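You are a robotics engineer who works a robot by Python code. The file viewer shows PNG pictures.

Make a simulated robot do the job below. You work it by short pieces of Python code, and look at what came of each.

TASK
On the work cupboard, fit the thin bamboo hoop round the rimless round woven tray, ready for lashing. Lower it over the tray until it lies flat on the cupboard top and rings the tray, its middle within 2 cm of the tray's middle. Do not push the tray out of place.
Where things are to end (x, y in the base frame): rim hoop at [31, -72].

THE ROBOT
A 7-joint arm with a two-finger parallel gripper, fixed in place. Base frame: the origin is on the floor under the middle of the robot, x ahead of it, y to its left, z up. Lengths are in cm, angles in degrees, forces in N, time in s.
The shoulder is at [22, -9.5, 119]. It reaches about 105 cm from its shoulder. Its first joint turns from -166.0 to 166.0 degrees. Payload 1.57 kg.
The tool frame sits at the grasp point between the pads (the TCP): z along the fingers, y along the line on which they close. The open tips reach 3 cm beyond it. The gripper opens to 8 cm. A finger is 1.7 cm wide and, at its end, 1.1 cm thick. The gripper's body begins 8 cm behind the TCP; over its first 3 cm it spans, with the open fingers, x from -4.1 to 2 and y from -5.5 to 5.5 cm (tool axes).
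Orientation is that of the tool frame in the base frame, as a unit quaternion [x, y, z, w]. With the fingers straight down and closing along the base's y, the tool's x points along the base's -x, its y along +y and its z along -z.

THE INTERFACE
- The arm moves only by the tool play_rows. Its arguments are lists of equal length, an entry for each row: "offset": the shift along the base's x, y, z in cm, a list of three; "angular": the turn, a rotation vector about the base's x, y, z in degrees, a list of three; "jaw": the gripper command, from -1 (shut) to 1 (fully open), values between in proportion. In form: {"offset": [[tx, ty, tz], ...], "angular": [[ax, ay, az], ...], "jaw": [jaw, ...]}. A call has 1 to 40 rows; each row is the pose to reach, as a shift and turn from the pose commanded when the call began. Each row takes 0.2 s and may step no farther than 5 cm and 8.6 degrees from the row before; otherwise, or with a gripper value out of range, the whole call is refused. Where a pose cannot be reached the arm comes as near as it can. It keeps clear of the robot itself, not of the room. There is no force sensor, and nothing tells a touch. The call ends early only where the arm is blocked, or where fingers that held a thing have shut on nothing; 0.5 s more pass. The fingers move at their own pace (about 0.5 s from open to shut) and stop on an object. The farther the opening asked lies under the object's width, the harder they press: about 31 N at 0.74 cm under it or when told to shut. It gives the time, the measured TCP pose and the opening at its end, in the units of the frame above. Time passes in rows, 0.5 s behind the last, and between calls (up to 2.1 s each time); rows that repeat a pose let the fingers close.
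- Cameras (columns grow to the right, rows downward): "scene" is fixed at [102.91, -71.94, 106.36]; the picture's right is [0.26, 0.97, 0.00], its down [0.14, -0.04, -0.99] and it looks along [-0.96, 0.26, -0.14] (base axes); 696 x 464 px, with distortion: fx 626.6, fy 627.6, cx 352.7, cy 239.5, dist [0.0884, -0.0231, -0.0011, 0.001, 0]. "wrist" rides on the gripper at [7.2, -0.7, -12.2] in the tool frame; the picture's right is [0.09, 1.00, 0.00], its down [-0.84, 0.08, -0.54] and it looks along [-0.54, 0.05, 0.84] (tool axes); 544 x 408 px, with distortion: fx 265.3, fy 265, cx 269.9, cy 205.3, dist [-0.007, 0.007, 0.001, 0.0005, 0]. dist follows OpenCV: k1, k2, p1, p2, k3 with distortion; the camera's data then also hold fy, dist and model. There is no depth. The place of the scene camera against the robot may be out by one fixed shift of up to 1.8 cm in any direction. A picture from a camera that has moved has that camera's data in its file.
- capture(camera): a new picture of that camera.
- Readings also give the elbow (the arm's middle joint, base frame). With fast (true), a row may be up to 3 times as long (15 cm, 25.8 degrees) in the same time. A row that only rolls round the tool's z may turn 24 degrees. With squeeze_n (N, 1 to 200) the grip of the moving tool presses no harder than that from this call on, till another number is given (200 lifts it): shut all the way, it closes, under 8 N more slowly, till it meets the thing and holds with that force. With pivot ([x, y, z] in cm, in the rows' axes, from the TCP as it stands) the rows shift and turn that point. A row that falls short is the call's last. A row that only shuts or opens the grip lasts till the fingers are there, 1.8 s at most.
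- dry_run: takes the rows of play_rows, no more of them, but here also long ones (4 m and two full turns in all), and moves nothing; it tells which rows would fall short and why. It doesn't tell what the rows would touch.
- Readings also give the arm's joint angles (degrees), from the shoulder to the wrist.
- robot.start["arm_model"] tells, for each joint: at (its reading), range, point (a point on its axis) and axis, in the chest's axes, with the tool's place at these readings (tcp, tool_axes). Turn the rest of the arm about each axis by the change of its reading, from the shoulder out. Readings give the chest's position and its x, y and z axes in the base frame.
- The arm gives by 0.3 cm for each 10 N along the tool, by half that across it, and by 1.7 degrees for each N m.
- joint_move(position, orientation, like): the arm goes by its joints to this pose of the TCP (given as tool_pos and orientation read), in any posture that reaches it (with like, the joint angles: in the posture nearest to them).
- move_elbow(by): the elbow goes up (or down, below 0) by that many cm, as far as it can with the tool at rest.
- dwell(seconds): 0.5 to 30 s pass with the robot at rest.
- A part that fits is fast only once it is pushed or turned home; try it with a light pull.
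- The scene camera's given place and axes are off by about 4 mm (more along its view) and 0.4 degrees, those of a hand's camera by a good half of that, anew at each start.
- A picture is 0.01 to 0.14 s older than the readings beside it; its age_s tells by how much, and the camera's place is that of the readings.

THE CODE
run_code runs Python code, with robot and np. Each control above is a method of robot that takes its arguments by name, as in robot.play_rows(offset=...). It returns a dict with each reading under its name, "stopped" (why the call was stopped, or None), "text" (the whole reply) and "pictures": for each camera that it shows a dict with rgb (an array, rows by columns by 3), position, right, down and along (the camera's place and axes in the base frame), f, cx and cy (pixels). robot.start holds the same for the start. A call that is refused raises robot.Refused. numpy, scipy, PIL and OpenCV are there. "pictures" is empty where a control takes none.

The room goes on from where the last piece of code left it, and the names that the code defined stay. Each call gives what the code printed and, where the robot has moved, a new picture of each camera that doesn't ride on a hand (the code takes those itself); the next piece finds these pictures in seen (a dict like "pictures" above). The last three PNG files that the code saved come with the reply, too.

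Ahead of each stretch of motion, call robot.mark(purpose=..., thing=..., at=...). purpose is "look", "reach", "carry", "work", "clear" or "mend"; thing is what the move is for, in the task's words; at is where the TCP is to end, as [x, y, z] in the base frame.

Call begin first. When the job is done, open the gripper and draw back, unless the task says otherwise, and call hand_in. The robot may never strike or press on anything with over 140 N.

Request:
begin()

```text
The code runs in /workdir/runs/start0.
time_s: 0.0
tool_pos: [52.35, -34.76, 103.64]
orientation: [0.0, 1.0, 0.001, -0.001]
gripper_width: 8.02
joint angles: [38.2, 19.2, -1.7, 133.5, -6.8, 31.6, -48.9]
elbow: [36.31, -20.86, 158.61]
chest position: [22.13, -0.15, 118.92]
chest axes: [[1.0, -0.0002, -0.0008], [0.0002, 1.0, 0.0011], [0.0008, -0.0011, 1.0]]
at 0 s; pictures: scene
```

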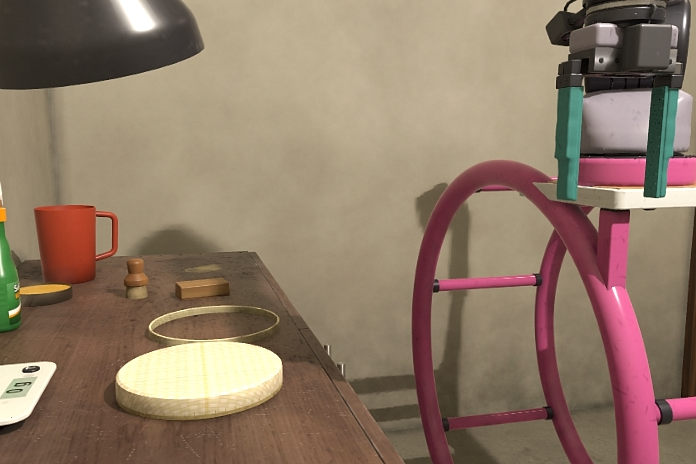

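```python
from PIL import Image
import cv2
s=robot.start
for k,v in s.items():
    if k!='pictures': print(k,v)
for k,p in s['pictures'].items():
    print(k,{a:b for a,b in p.items() if a!='rgb'})
sc=robot.capture(camera='scene')['pictures']['scene']
w=robot.capture(camera='wrist')['pictures']['wrist']
print({a:b for a,b in w.items() if a!='rgb'})
Image.fromarray(w['rgb']).resize((1088,816),Image.LANCZOS).save('w0.png')
Image.fromarray(sc['rgb']).crop((90,270,330,440)).resize((1440,1020),Image.LANCZOS).save('s0c.png')
Image.fromarray(sc['rgb']).resize((1392,928),Image.LANCZOS).save('s0.png')
```

```text
stopped None
text time_s: 0.0
tool_pos: [52.35, -34.76, 103.64]
orientation: [0.0, 1.0, 0.001, -0.001]
gripper_width: 8.02
joint angles: [38.2, 19.2, -1.7, 133.5, -6.8, 31.6, -48.9]
elbow: [36.31, -20.86, 158.61]
chest position: [22.13, -0.15, 118.92]
chest axes: [[1.0, -0.0002, -0.0008], [0.0002, 1.0, 0.0011], [0.0008, -0.0011, 1.0]]
time_s 0.0
tool_pos [52.35, -34.76, 103.64]
orientation [0.0, 1.0, 0.001, -0.001]
gripper_width 8.02
joint angles [38.2, 19.2, -1.7, 133.5, -6.8, 31.6, -48.9]
elbow [36.31, -20.86, 158.61]
chest position [22.13, -0.15, 118.92]
chest axes [[1.0, -0.0002, -0.0008], [0.0002, 1.0, 0.0011], [0.0008, -0.0011, 1.0]]
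arm_model {'at': [38.19, 19.19, -1.71, 133.5, -6.84, 31.63, -48.95], 'range': [[-164.0, 164.0], [-84.0, 118.0], [-147.0, 147.0], [2.0, 147.0], [-164.0, 164.0], [-164.0, 164.0], [-172.0, 172.0]], 'point': [[-0.09, -9.39, -14.92], [-0.1, -9.37, 0.08], [3.26, -12.01, 12.39], [14.03, -20.62, 39.81], [21.1, -26.63, 30.73], [30.21, -34.53, 7.46], [30.22, -34.54, 0.46]], 'axis': [[0.0008, -0.0011, -1.0], [0.6182, 0.786, -0.0003], [0.2576, -0.2022, 0.9448], [0.6401, 0.7682, -0.0101], [0.3477, -0.3014, -0.8878], [0.6536, 0.5679, -0.5002], [0.0011, -0.0013, -1.0]], 'slides': [False, False, False, False, False, False, False], 'tcp': [30.24, -34.56, -15.04], 'tool_axes': [[-1.0, 0.0002, -0.0011], [0.0002, 1.0, -0.0013], [0.0011, -0.0013, -1.0]]}
scene {'position': array([102.91, -71.94, 106.36]), 'right': array([0.2607, 0.9654, 0.    ]), 'down': array([ 0.1364, -0.0368, -0.99  ]), 'along': array([-0.9557,  0.2581, -0.1413]), 'f': 626.6, 'cx': 352.7, 'cy': 239.5, 'fy': 627.6, 'dist': array([ 0.0884, -0.0231, -0.0011,  0.001 ,  0.    ]), 'model': 'radial', 'age_s': 0.094}
wrist {'position': array([ 45.05, -35.63, 115.81]), 'right': array([-0.0907,  0.9959,  0.0014]), 'down': array([0.8371, 0.0755, 0.5419]), 'along': array([ 0.5395,  0.0504, -0.8405]), 'f': 265.3, 'cx': 269.9, 'cy': 205.3, 'fy': 265.0, 'dist': array([-0.007 ,  0.007 ,  0.001 ,  0.0005,  0.    ]), 'model': 'radial', 'age_s': 0.041}
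{'position': array([ 45.05, -35.63, 115.81]), 'right': array([-0.0907,  0.9959,  0.0014]), 'down': array([0.8371, 0.0755, 0.5419]), 'along': array([ 0.5395,  0.0504, -0.8405]), 'f': 265.3, 'cx': 269.9, 'cy': 205.3, 'fy': 265.0, 'dist': array([-0.007 ,  0.007 ,  0.001 ,  0.0005,  0.    ]), 'model': 'radial', 'age_s': 0.041}
at 0 s; pictures: w0.png, s0c.png, s0.png
```

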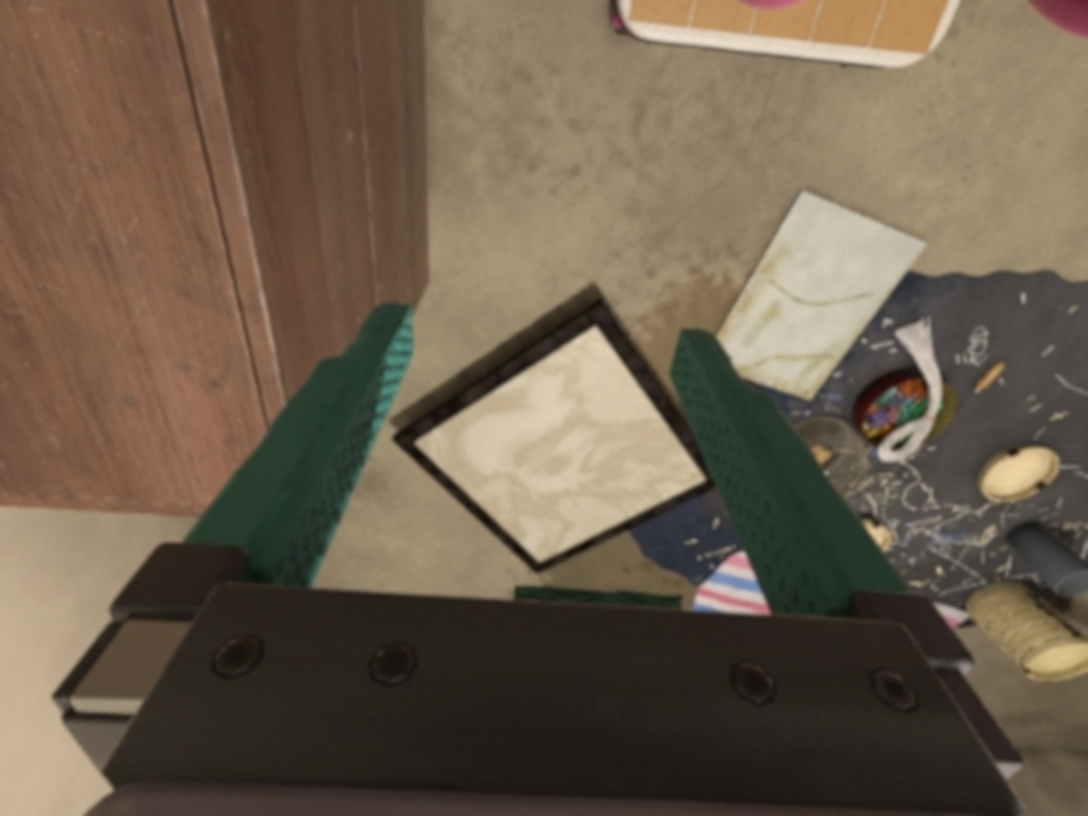

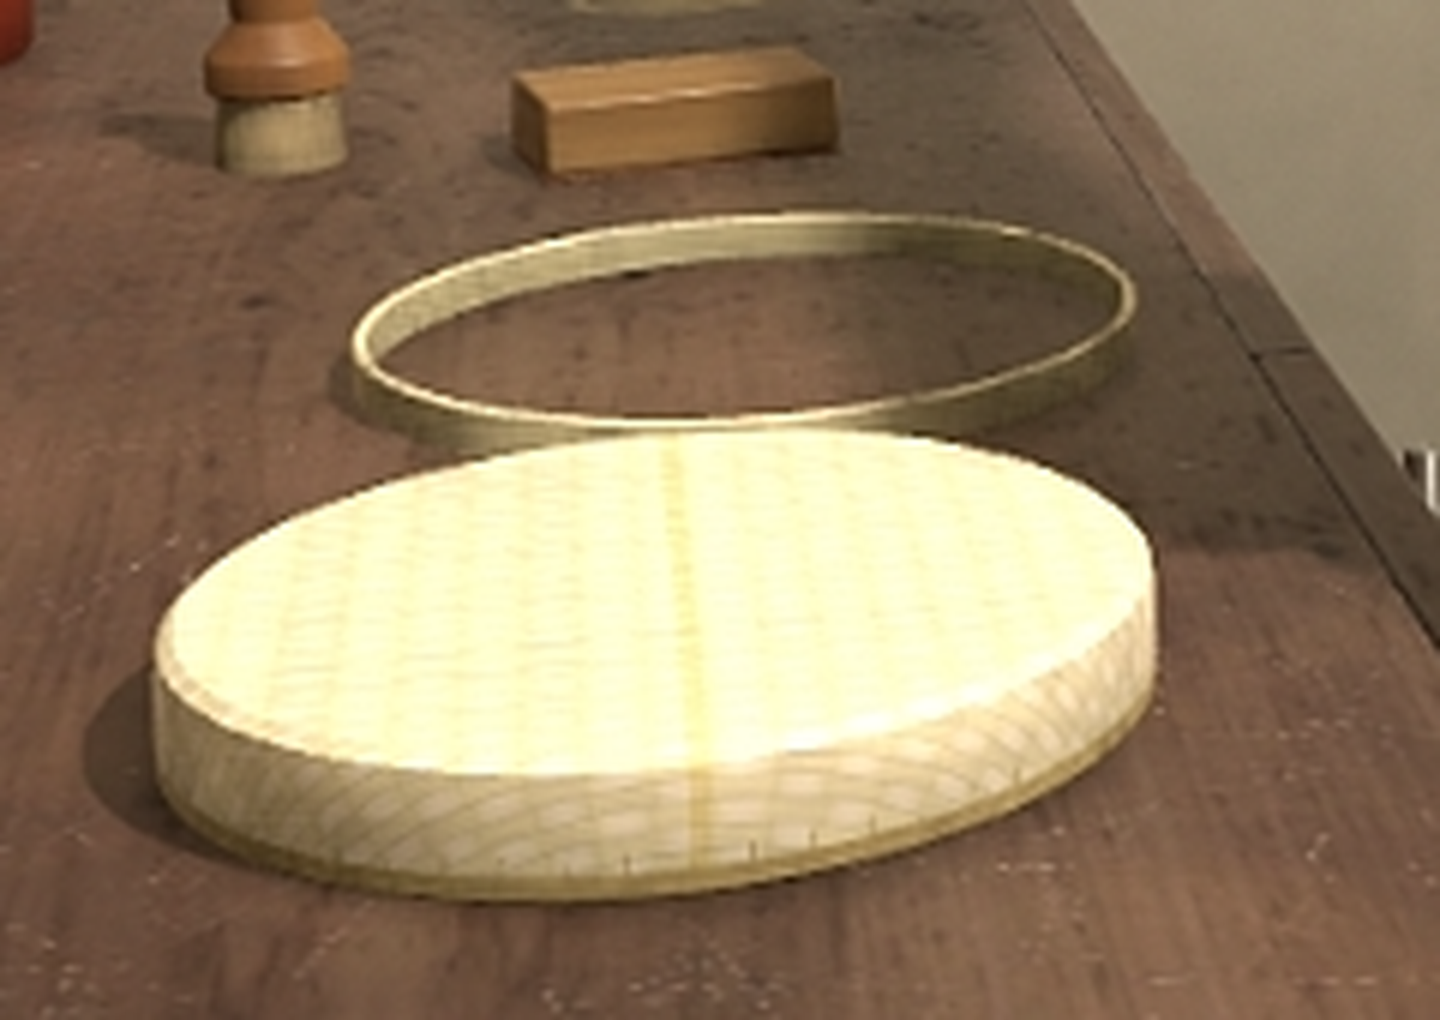

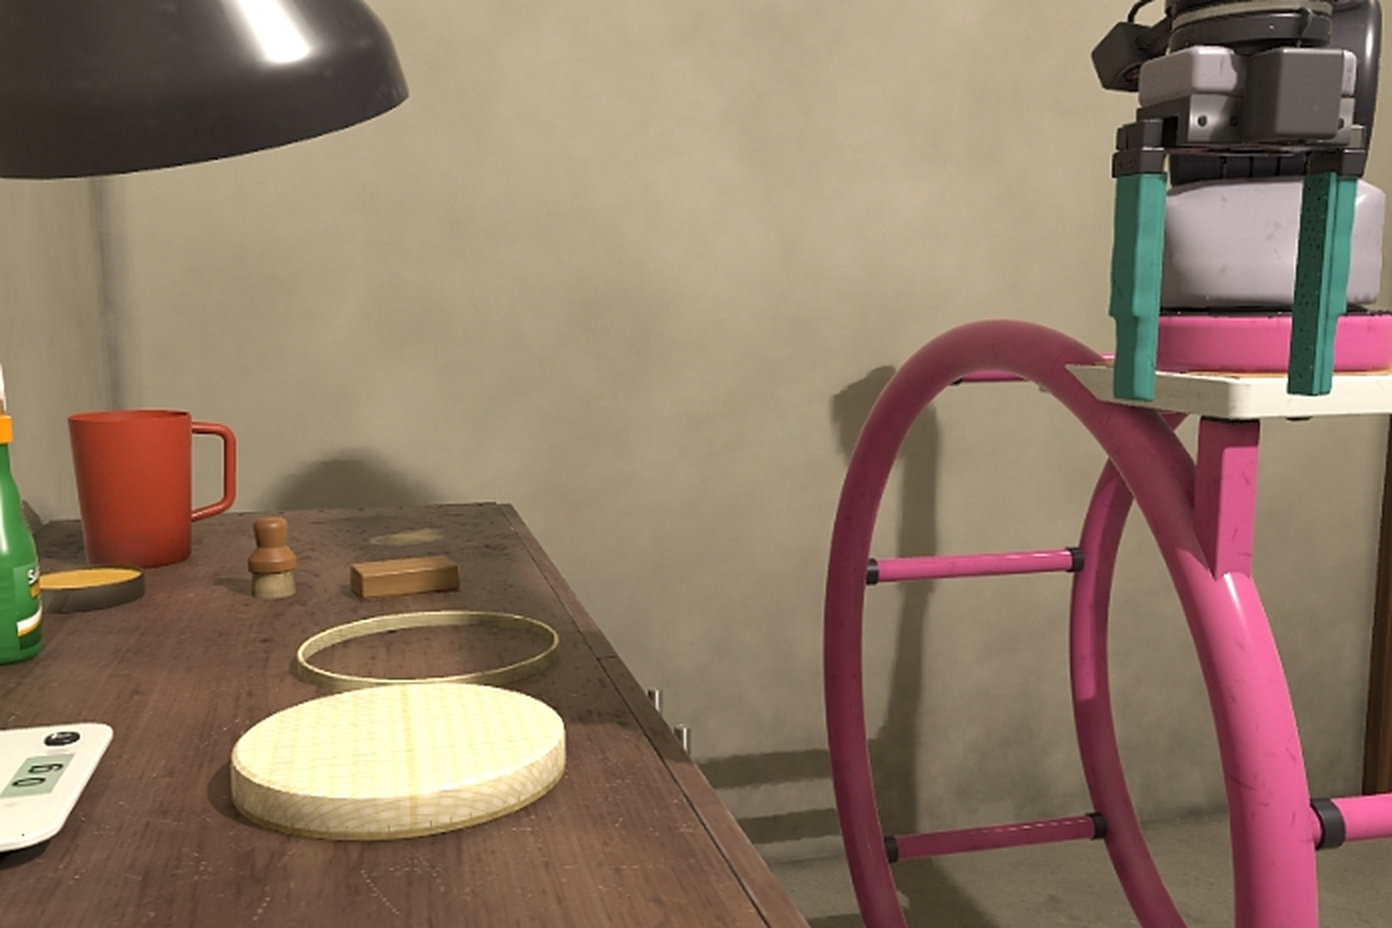

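```python
from scipy.optimize import least_squares
from scipy.spatial.transform import Rotation as Rot
def K(p): return np.array([[p['f'],0,p['cx']],[0,p['fy'],p['cy']],[0,0,1.]])
def Rm(p): return np.array([p['right'],p['down'],p['along']])
def ray(p,uv):
    uv=np.array(uv,float).reshape(-1,1,2)
    n=cv2.undistortPoints(uv,K(p),np.array(p['dist'])).reshape(-1,2)
    return np.c_[n,np.ones(len(n))]@Rm(p)
def onz(p,uv,z):
    d=ray(p,uv); t=(z-p['position'][2])/d[:,2]
    return p['position']+d*t[:,None]
def proj(p,P):
    P=np.array(P,float).reshape(-1,3)
    c=(P-p['position'])@Rm(p).T
    return cv2.projectPoints(c,np.zeros(3),np.zeros(3),K(p),np.array(p['dist']))[0].reshape(-1,2)
def circ(P):
    A=np.c_[2*P[:,0],2*P[:,1],np.ones(len(P))]; b=(P[:,:2]**2).sum(1)
    s=np.linalg.lstsq(A,b,rcond=None)[0]; r=np.sqrt(s[2]+s[0]**2+s[1]**2)
    return s[:2].round(2),round(r,2),np.std(np.linalg.norm(P[:,:2]-s[:2],axis=1)).round(3)
def c2(pts): return (np.array(pts)+.5)/6-.5+[90,270]
traytop=c2([(157,650),(200,582),(300,522),(450,468),(600,440),(750,429),(900,436),(1050,470),(1130,520),(1153,570),(1100,645),(1000,700),(850,742),(700,767),(550,774),(400,765),(250,728),(190,690)])
traybot=c2([(160,790),(230,848),(350,884),(550,902),(750,885),(950,838),(1080,778),(1150,710)])
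hooptop=c2([(358,350),(400,300),(500,258),(650,225),(820,214),(950,221),(1060,245),(1130,295),(1090,345),(980,383),(850,409),(700,423),(560,420),(450,403),(385,378)])
for z in range(80,94,1):
    print(z,circ(onz(sc,traytop,z)),circ(onz(sc,traybot,z)),circ(onz(sc,hooptop,z)))
print(proj(sc,[[52.35,-34.76-4.5,100.64],[52.35,-34.76+4.5,100.64]]))
```

```text
80 (array([ 26.09, -70.3 ]), np.float64(9.9), np.float64(0.22)) (array([ 32.6 , -70.48]), np.float64(9.01), np.float64(0.044)) (array([  5.53, -67.76]), np.float64(9.72), np.float64(0.158))
81 (array([ 29.  , -70.36]), np.float64(9.53), np.float64(0.212)) (array([ 35.27, -70.53]), np.float64(8.67), np.float64(0.042)) (array([  9.22, -67.92]), np.float64(9.35), np.float64(0.152))
82 (array([ 31.91, -70.42]), np.float64(9.15), np.float64(0.204)) (array([ 37.94, -70.59]), np.float64(8.32), np.float64(0.041)) (array([ 12.91, -68.08]), np.float64(8.98), np.float64(0.146))
83 (array([ 34.83, -70.48]), np.float64(8.78), np.float64(0.195)) (array([ 40.61, -70.65]), np.float64(7.98), np.float64(0.039)) (array([ 16.61, -68.23]), np.float64(8.61), np.float64(0.14))
84 (array([ 37.74, -70.55]), np.float64(8.4), np.float64(0.187)) (array([ 43.27, -70.7 ]), np.float64(7.64), np.float64(0.037)) (array([ 20.3 , -68.39]), np.float64(8.25), np.float64(0.134))
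85 (array([ 40.66, -70.61]), np.float64(8.02), np.float64(0.179)) (array([ 45.94, -70.76]), np.float64(7.3), np.float64(0.036)) (array([ 24.  , -68.55]), np.float64(7.88), np.float64(0.128))
86 (array([ 43.57, -70.67]), np.float64(7.65), np.float64(0.17)) (array([ 48.61, -70.81]), np.float64(6.96), np.float64(0.034)) (array([ 27.69, -68.71]), np.float64(7.51), np.float64(0.122))
87 (array([ 46.49, -70.73]), np.float64(7.27), np.float64(0.162)) (array([ 51.27, -70.87]), np.float64(6.62), np.float64(0.032)) (array([ 31.39, -68.87]), np.float64(7.14), np.float64(0.116))
88 (array([ 49.4, -70.8]), np.float64(6.9), np.float64(0.154)) (array([ 53.94, -70.92]), np.float64(6.27), np.float64(0.031)) (array([ 35.08, -69.03]), np.float64(6.77), np.float64(0.11))
89 (array([ 52.32, -70.86]), np.float64(6.52), np.float64(0.145)) (array([ 56.61, -70.98]), np.float64(5.93), np.float64(0.029)) (array([ 38.78, -69.19]), np.float64(6.4), np.float64(0.104))
90 (array([ 55.23, -70.92]), np.float64(6.15), np.float64(0.137)) (array([ 59.28, -71.03]), np.float64(5.59), np.float64(0.027)) (array([ 42.47, -69.34]), np.float64(6.03), np.float64(0.098))
91 (array([ 58.14, -70.98]), np.float64(5.77), np.float64(0.128)) (array([ 61.94, -71.09]), np.float64(5.25), np.float64(0.026)) (array([ 46.16, -69.5 ]), np.float64(5.66), np.float64(0.092))
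92 (array([ 61.06, -71.05]), np.float64(5.39), np.float64(0.12)) (array([ 64.61, -71.14]), np.float64(4.91), np.float64(0.024)) (array([ 49.86, -69.66]), np.float64(5.3), np.float64(0.086))
93 (array([ 63.97, -71.11]), np.float64(5.02), np.float64(0.112)) (array([ 67.28, -71.2 ]), np.float64(4.57), np.float64(0.022)) (array([ 53.55, -69.82]), np.float64(4.93), np.float64(0.08))
[[554.63977012 212.61082433]
 [641.09936199 209.82595799]]
at 0 s; pictures: none, as the robot has not moved
```

```python
state={'pos':np.array(s['tool_pos']),'jaw':1.0}
def smooth(n):
    t=np.arange(1,n+1)/n; return t*t*(3-2*t)
def bez(P,ts):
    P=np.array(P,float); out=[]
    for t in ts:
        Q=P.copy()
        while len(Q)>1: Q=Q[:-1]*(1-t)+Q[1:]*t
        out.append(Q[0])
    return np.array(out)
p0=np.array(s['tool_pos'])
print(robot.dry_run(offset=[list(np.array(q)-p0) for q in [(22,-56,99),(7,-59.5,93),(7,-59.5,81.5),(7,-59.5,88),(31,-62,88),(31,-62,83)]],angular=[[0,0,0]]*6,jaw=[0]*6)['text'])
```

```text
every row is in reach
at 0 s; pictures: scene
```

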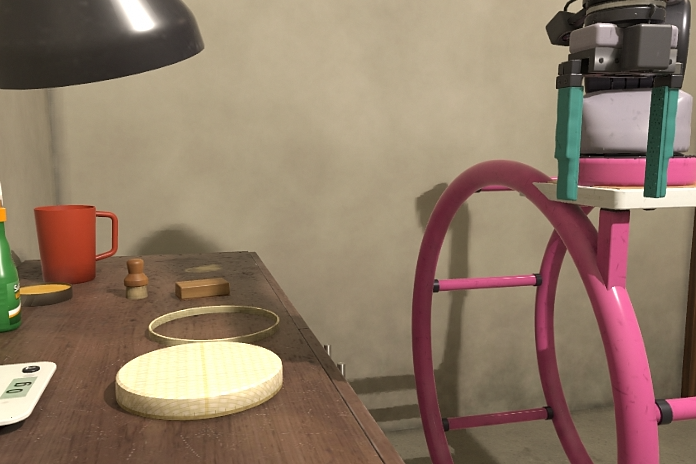

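```python
log=[]
def go(path,jaws=None,ang=None,**kw):
    path=np.array(path,float); n=len(path)
    if jaws is None: jaws=[state['jaw']]*n
    if ang is None: ang=np.zeros((n,3))
    r=robot.play_rows(offset=(path-state['pos']).tolist(),angular=np.array(ang).tolist(),jaw=[float(j) for j in jaws],**kw)
    state['pos']=path[-1].copy(); state['jaw']=float(jaws[-1])
    print(r['text'],r['stopped'])
    return r
def snap(r,name):
    w=robot.capture(camera='wrist')['pictures']['wrist']
    c=robot.capture(camera='scene')['pictures']['scene']
    log.append(dict(r=r,w=w,s=c))
    Image.fromarray(w['rgb']).resize((1632,1224),Image.LANCZOS).save(name+'w.png')
    return w,c
robot.mark(purpose='reach',thing='thin bamboo hoop',at=[21,-56,98])
path=bez([p0,(36,-48,102),(21,-56,98)],smooth(13))
r=go(path,np.linspace(1,0.1,14)[1:])
w1,s1=snap(r,'p1')
```

```text
time_s: 3.8
tool_pos: [20.95, -55.94, 98.13]
orientation: [-0.001, 1.0, 0.0, 0.0]
gripper_width: 4.41
joint angles: [90.4, 31.5, -1.0, 123.4, -6.0, 29.0, -100.0]
elbow: [21.63, -35.64, 154.32]
joints allow a turn about the tool's z of: [360.0, -120.0]
chest position: [22.1, -0.2, 118.93]
chest axes: [[1.0, 0.0, -0.0006], [0.0, 1.0, 0.0016], [0.0006, -0.0016, 1.0]] None
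at 4 s; pictures: scene, p1w.png
```

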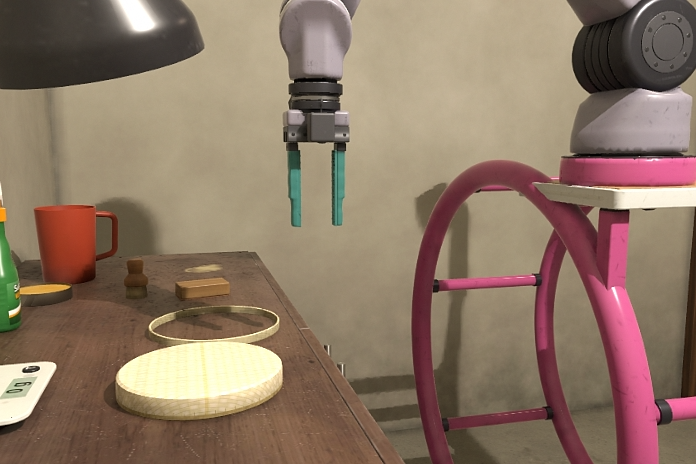

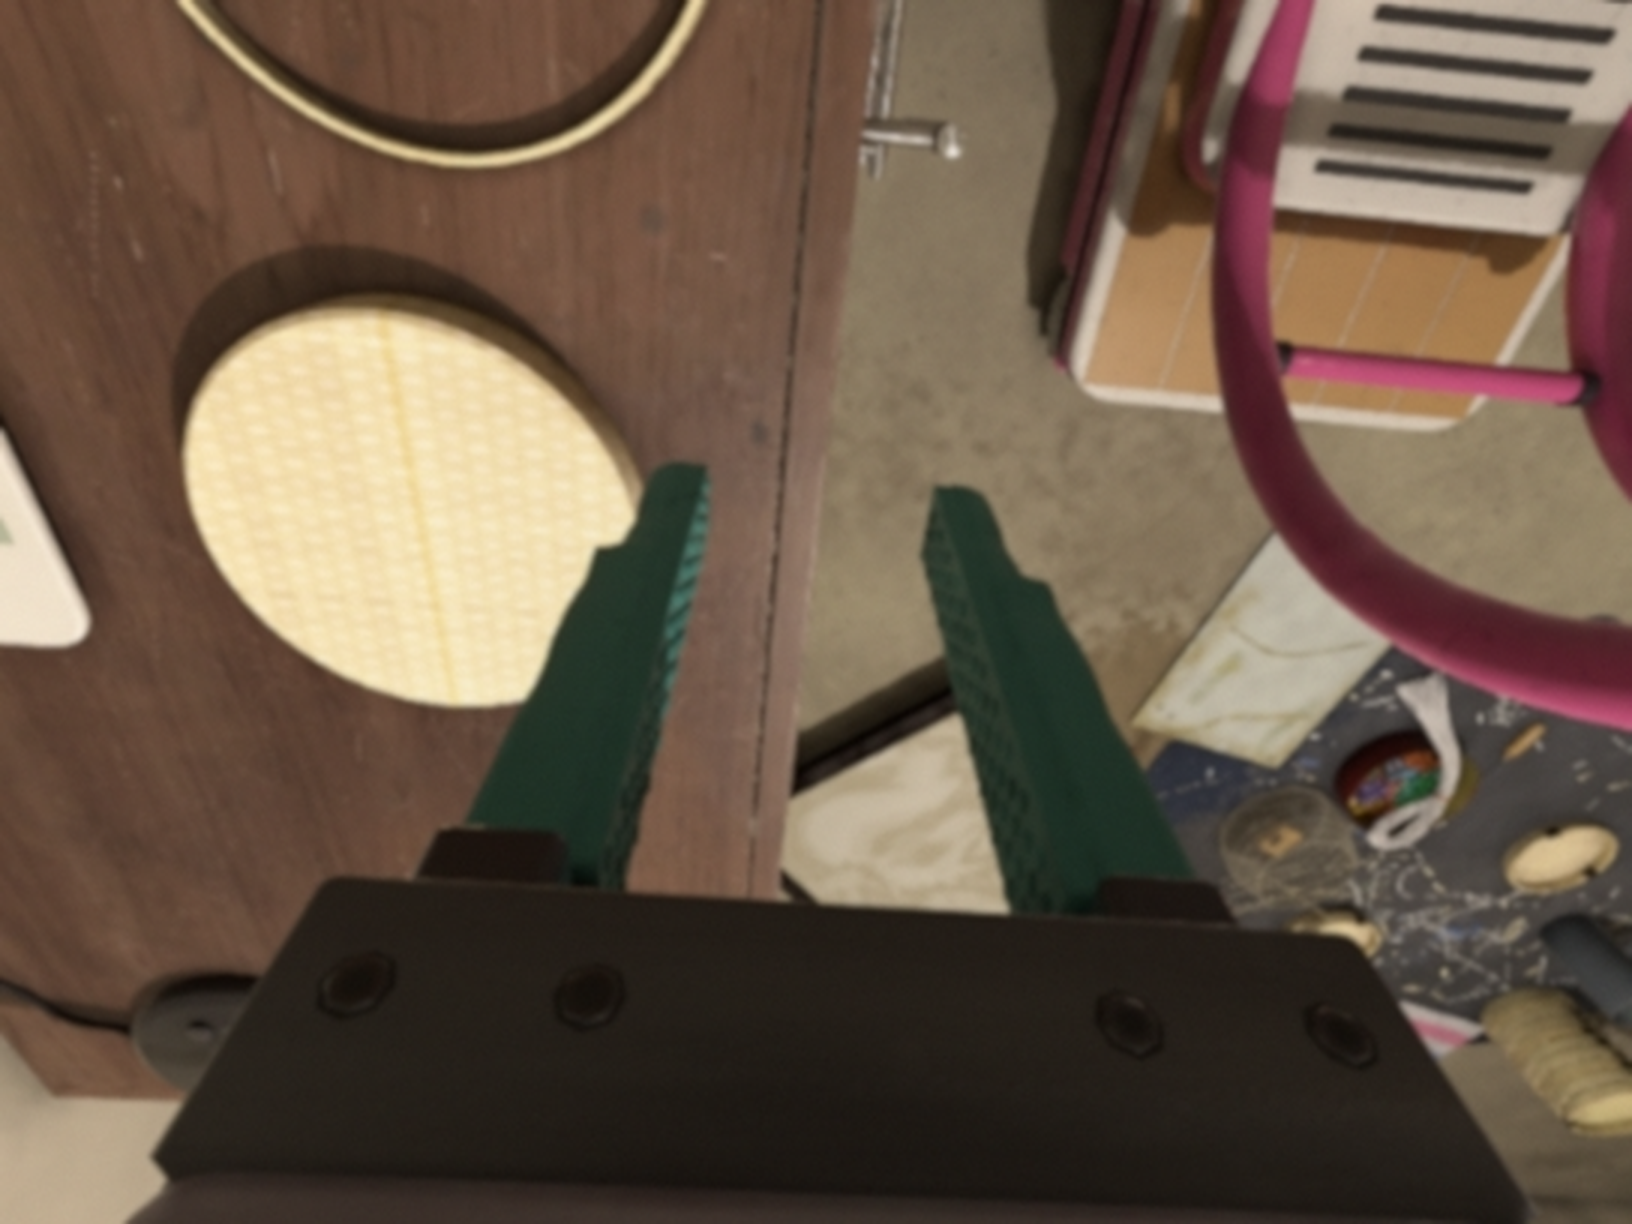

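```python
def c3(pts): return (np.array(pts)+.5)/3-.5
tt1=c3([(184,460),(200,395),(260,335),(340,308),(420,312),(500,346),(570,407),(620,475),(520,703),(460,707),(380,692),(300,650),(230,580),(195,520)])
h1=c3([(190,5),(260,72),(340,126),(410,152),(480,160),(550,148),(620,108),(670,55),(697,5)])
for z in np.arange(77,83,0.5):
    print(z,circ(onz(w1,tt1,z)),circ(onz(w1,h1,z)))
print(proj(sc,[[20.95,-55.94-2.75,95.13],[20.95,-55.94+2.75,95.13]]))
Image.fromarray(s1['rgb']).crop((270,130,370,240)).resize((1000,1100),Image.LANCZOS).save('a.png')
Image.fromarray(sc['rgb']).crop((545,110,685,220)).resize((1400,1100),Image.LANCZOS).save('b.png')
```

```text
77.0 (array([ 32.2 , -73.25]), np.float64(10.26), np.float64(0.087)) (array([  6.16, -69.63]), np.float64(10.2), np.float64(0.016))
77.5 (array([ 31.91, -73.  ]), np.float64(10.11), np.float64(0.085)) (array([  6.27, -69.44]), np.float64(10.05), np.float64(0.016))
78.0 (array([ 31.63, -72.75]), np.float64(9.95), np.float64(0.084)) (array([  6.38, -69.24]), np.float64(9.89), np.float64(0.016))
78.5 (array([ 31.35, -72.5 ]), np.float64(9.8), np.float64(0.083)) (array([  6.49, -69.05]), np.float64(9.74), np.float64(0.015))
79.0 (array([ 31.07, -72.25]), np.float64(9.64), np.float64(0.081)) (array([  6.6 , -68.85]), np.float64(9.59), np.float64(0.015))
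79.5 (array([ 30.79, -72.  ]), np.float64(9.49), np.float64(0.08)) (array([  6.71, -68.66]), np.float64(9.43), np.float64(0.015))
80.0 (array([ 30.51, -71.75]), np.float64(9.34), np.float64(0.079)) (array([  6.82, -68.46]), np.float64(9.28), np.float64(0.015))
80.5 (array([ 30.23, -71.5 ]), np.float64(9.18), np.float64(0.077)) (array([  6.93, -68.27]), np.float64(9.13), np.float64(0.014))
81.0 (array([ 29.95, -71.25]), np.float64(9.03), np.float64(0.076)) (array([  7.04, -68.07]), np.float64(8.98), np.float64(0.014))
81.5 (array([ 29.67, -71.  ]), np.float64(8.87), np.float64(0.075)) (array([  7.15, -67.88]), np.float64(8.82), np.float64(0.014))
82.0 (array([ 29.39, -70.75]), np.float64(8.72), np.float64(0.074)) (array([  7.26, -67.68]), np.float64(8.67), np.float64(0.014))
82.5 (array([ 29.11, -70.5 ]), np.float64(8.57), np.float64(0.072)) (array([  7.38, -67.48]), np.float64(8.52), np.float64(0.013))
[[288.18015517 235.35323012]
 [328.55540754 233.93266669]]
at 4 s; pictures: a.png, b.png
```

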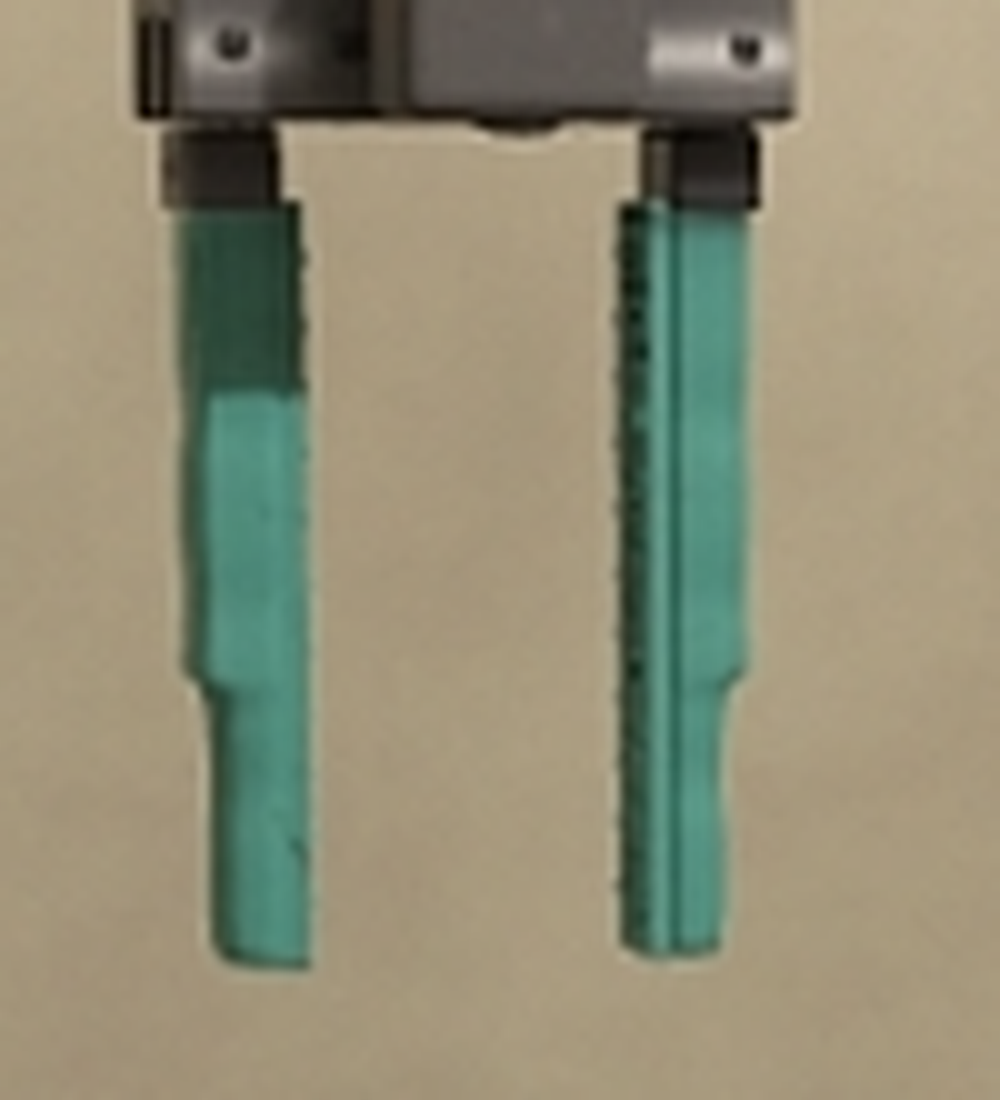

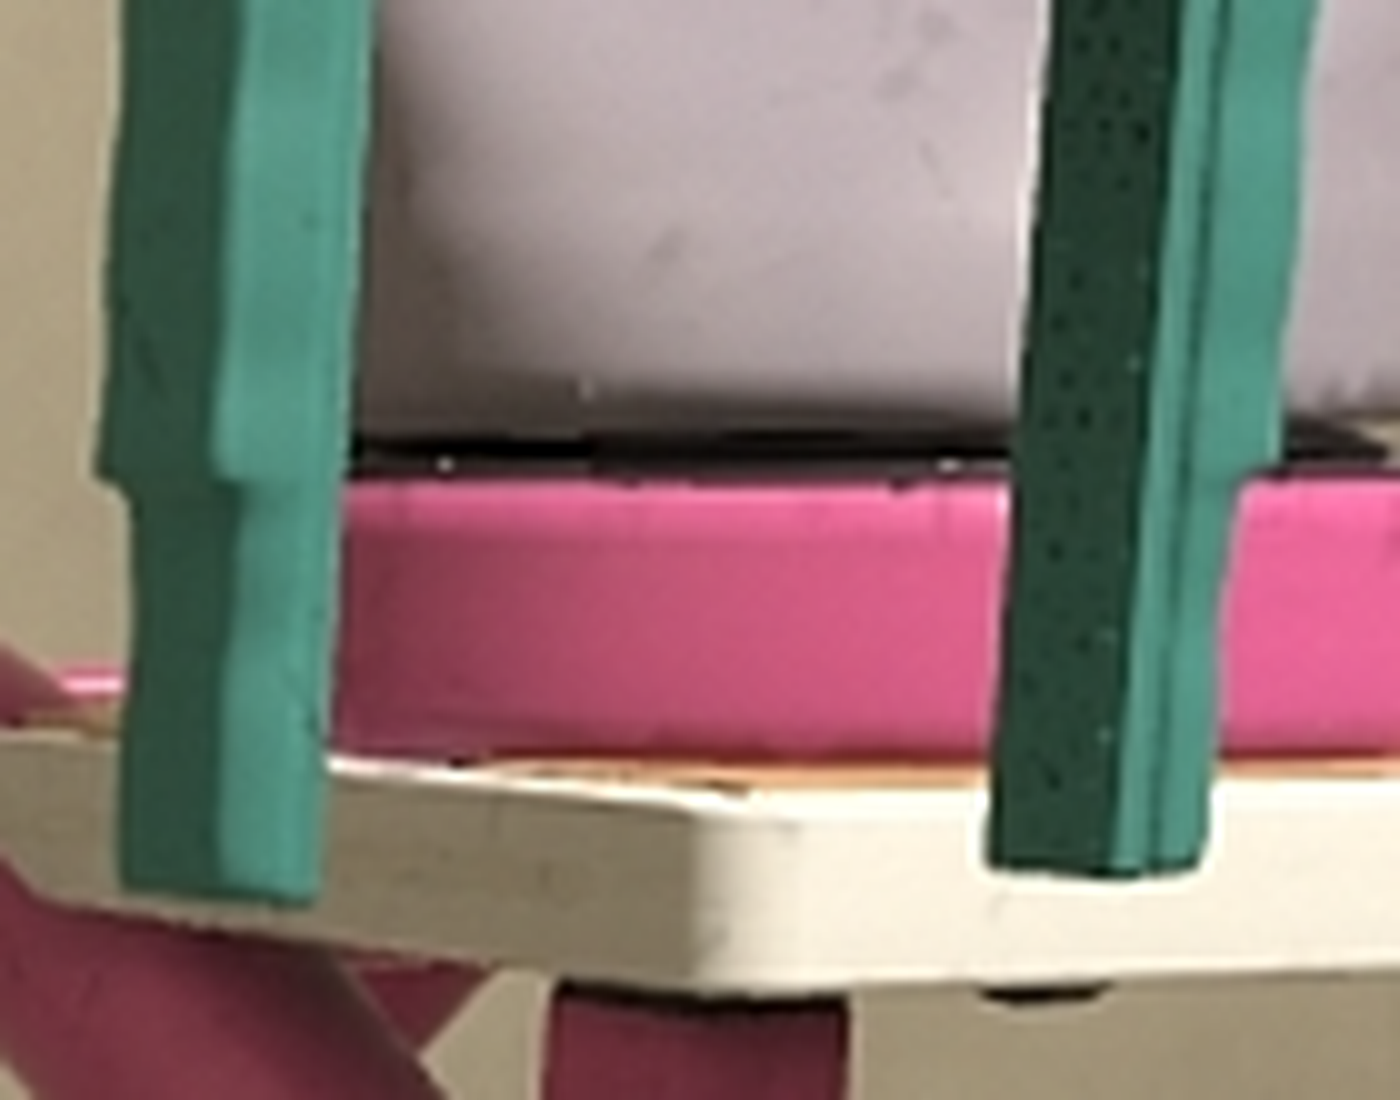

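```python
robot.mark(purpose='reach',thing='thin bamboo hoop',at=[6.6,-59.3,90])
path=bez([state['pos'],(9,-59.3,96),(6.6,-59.3,90)],smooth(8))
r=go(path,np.linspace(0.1,-0.25,9)[1:])
w2,s2=snap(r,'p2')
Image.fromarray(s2['rgb']).crop((100,220,340,430)).resize((1440,1260),Image.LANCZOS).save('a.png')
```

```text
time_s: 6.0
tool_pos: [6.56, -59.28, 90.18]
orientation: [-0.001, 1.0, 0.001, 0.001]
gripper_width: 2.9
joint angles: [108.0, 44.9, 0.7, 112.7, -7.7, 26.0, -113.2]
elbow: [11.74, -41.44, 147.08]
joints allow a turn about the tool's z of: [360.0, -100.0]
chest position: [22.09, -0.12, 118.96]
chest axes: [[1.0, -0.0001, -0.0005], [0.0001, 1.0, 0.0018], [0.0005, -0.0018, 1.0]] None
at 6 s; pictures: scene, p2w.png, a.png
```

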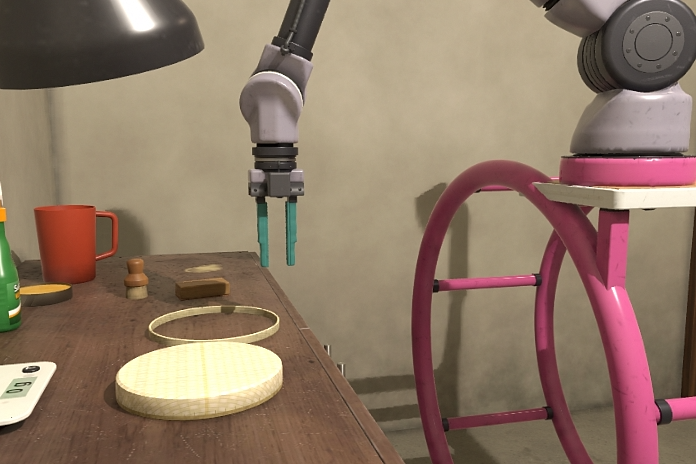

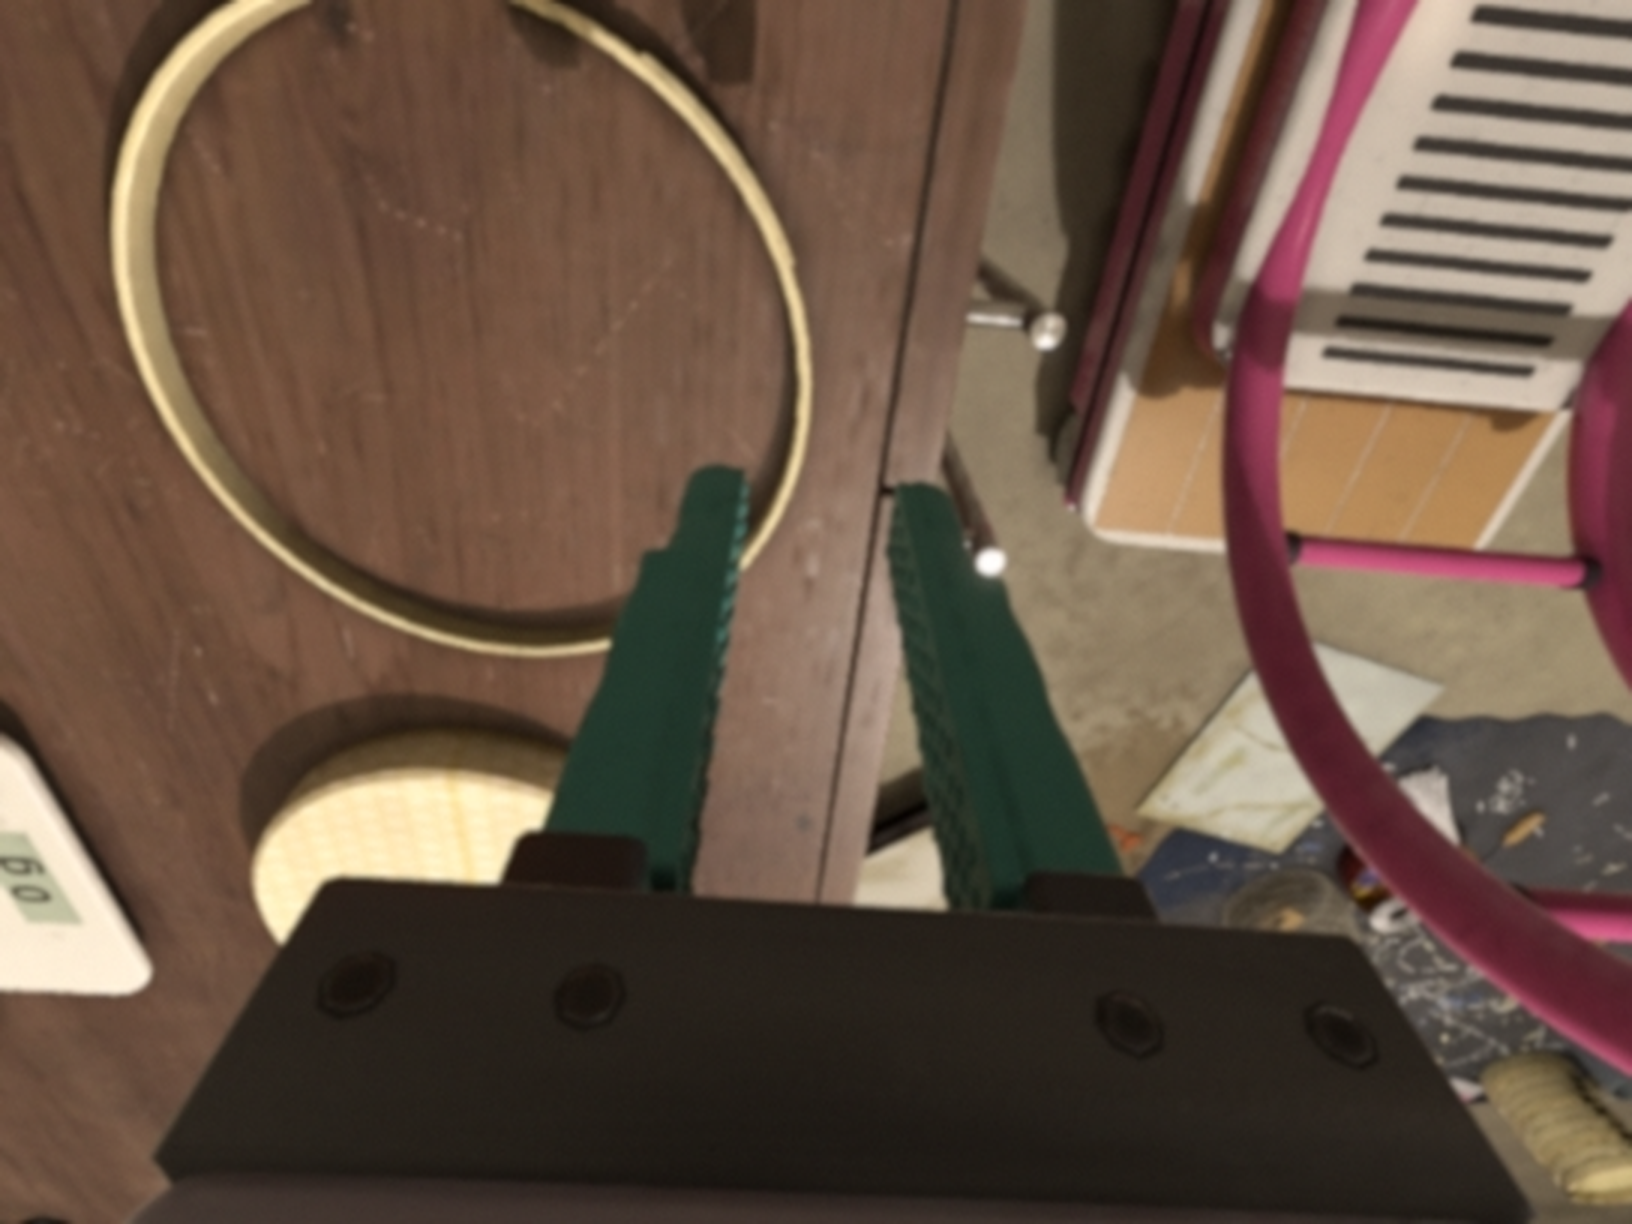

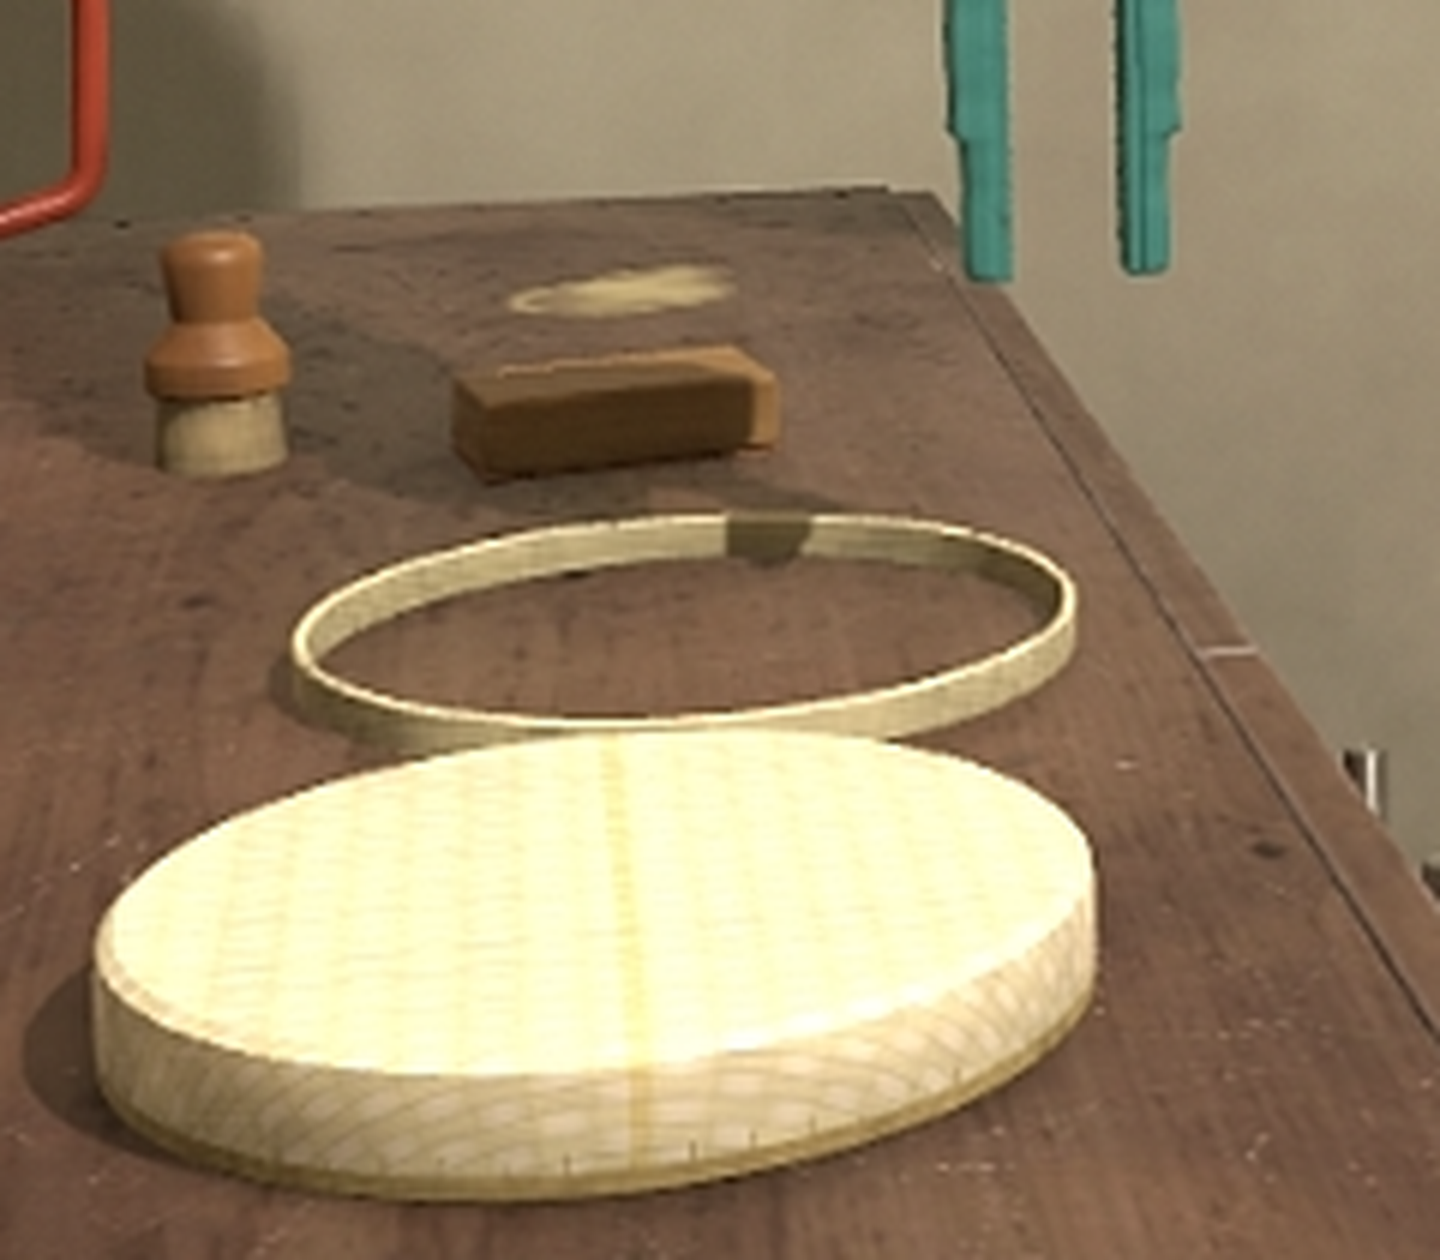

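```python
h2=c3([(120,230),(130,320),(165,410),(220,495),(290,563),(370,612),(450,640),(530,652),(590,647),(770,530),(795,470),(805,400),(798,320),(150,90),(200,32)])
for z in np.arange(78,82,0.5):
    print(z,circ(onz(w2,h2,z)),circ(onz(w1,h1,z)))
def crop(p,box,k,name):
    Image.fromarray(p['rgb']).crop(box).resize(((box[2]-box[0])*k,(box[3]-box[1])*k),Image.BICUBIC).save(name)
def avg(cam,n=8):
    ps=[robot.capture(camera=cam)['pictures'][cam] for i in range(n)]
    p=dict(ps[0]); p['flt']=np.mean([q['rgb'].astype(float) for q in ps],0); p['rgb']=p['flt'].round().astype(np.uint8)
    print('noise',np.std(ps[0]['rgb'].astype(float)-ps[1]['rgb']), ps[0]['position'],ps[1]['position'])
    return p
w2a=avg('wrist'); s2a=avg('scene')
crop(w2a,(20,0,300,230),5,'a.png')
crop(w2a,(200,90,350,310),6,'b.png')
crop(w1,(40,0,330,250),5,'c.png')
```

```text
78.0 (array([  7.3 , -69.44]), np.float64(10.0), np.float64(0.046)) (array([  6.38, -69.24]), np.float64(9.89), np.float64(0.016))
78.5 (array([  7.14, -69.25]), np.float64(9.79), np.float64(0.045)) (array([  6.49, -69.05]), np.float64(9.74), np.float64(0.015))
79.0 (array([  6.97, -69.06]), np.float64(9.59), np.float64(0.044)) (array([  6.6 , -68.85]), np.float64(9.59), np.float64(0.015))
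79.5 (array([  6.8 , -68.86]), np.float64(9.38), np.float64(0.043)) (array([  6.71, -68.66]), np.float64(9.43), np.float64(0.015))
80.0 (array([  6.63, -68.67]), np.float64(9.17), np.float64(0.042)) (array([  6.82, -68.46]), np.float64(9.28), np.float64(0.015))
80.5 (array([  6.46, -68.48]), np.float64(8.97), np.float64(0.041)) (array([  6.93, -68.27]), np.float64(9.13), np.float64(0.014))
81.0 (array([  6.3 , -68.29]), np.float64(8.76), np.float64(0.04)) (array([  7.04, -68.07]), np.float64(8.98), np.float64(0.014))
81.5 (array([  6.13, -68.09]), np.float64(8.56), np.float64(0.04)) (array([  7.15, -67.88]), np.float64(8.82), np.float64(0.014))
noise 2.165429020225351 [ -0.86 -60.11 102.29] [ -0.86 -60.11 102.29]
noise 1.1601978992712814 [102.91 -71.94 106.36] [102.91 -71.94 106.36]
at 6 s; pictures: a.png, b.png, c.png
```

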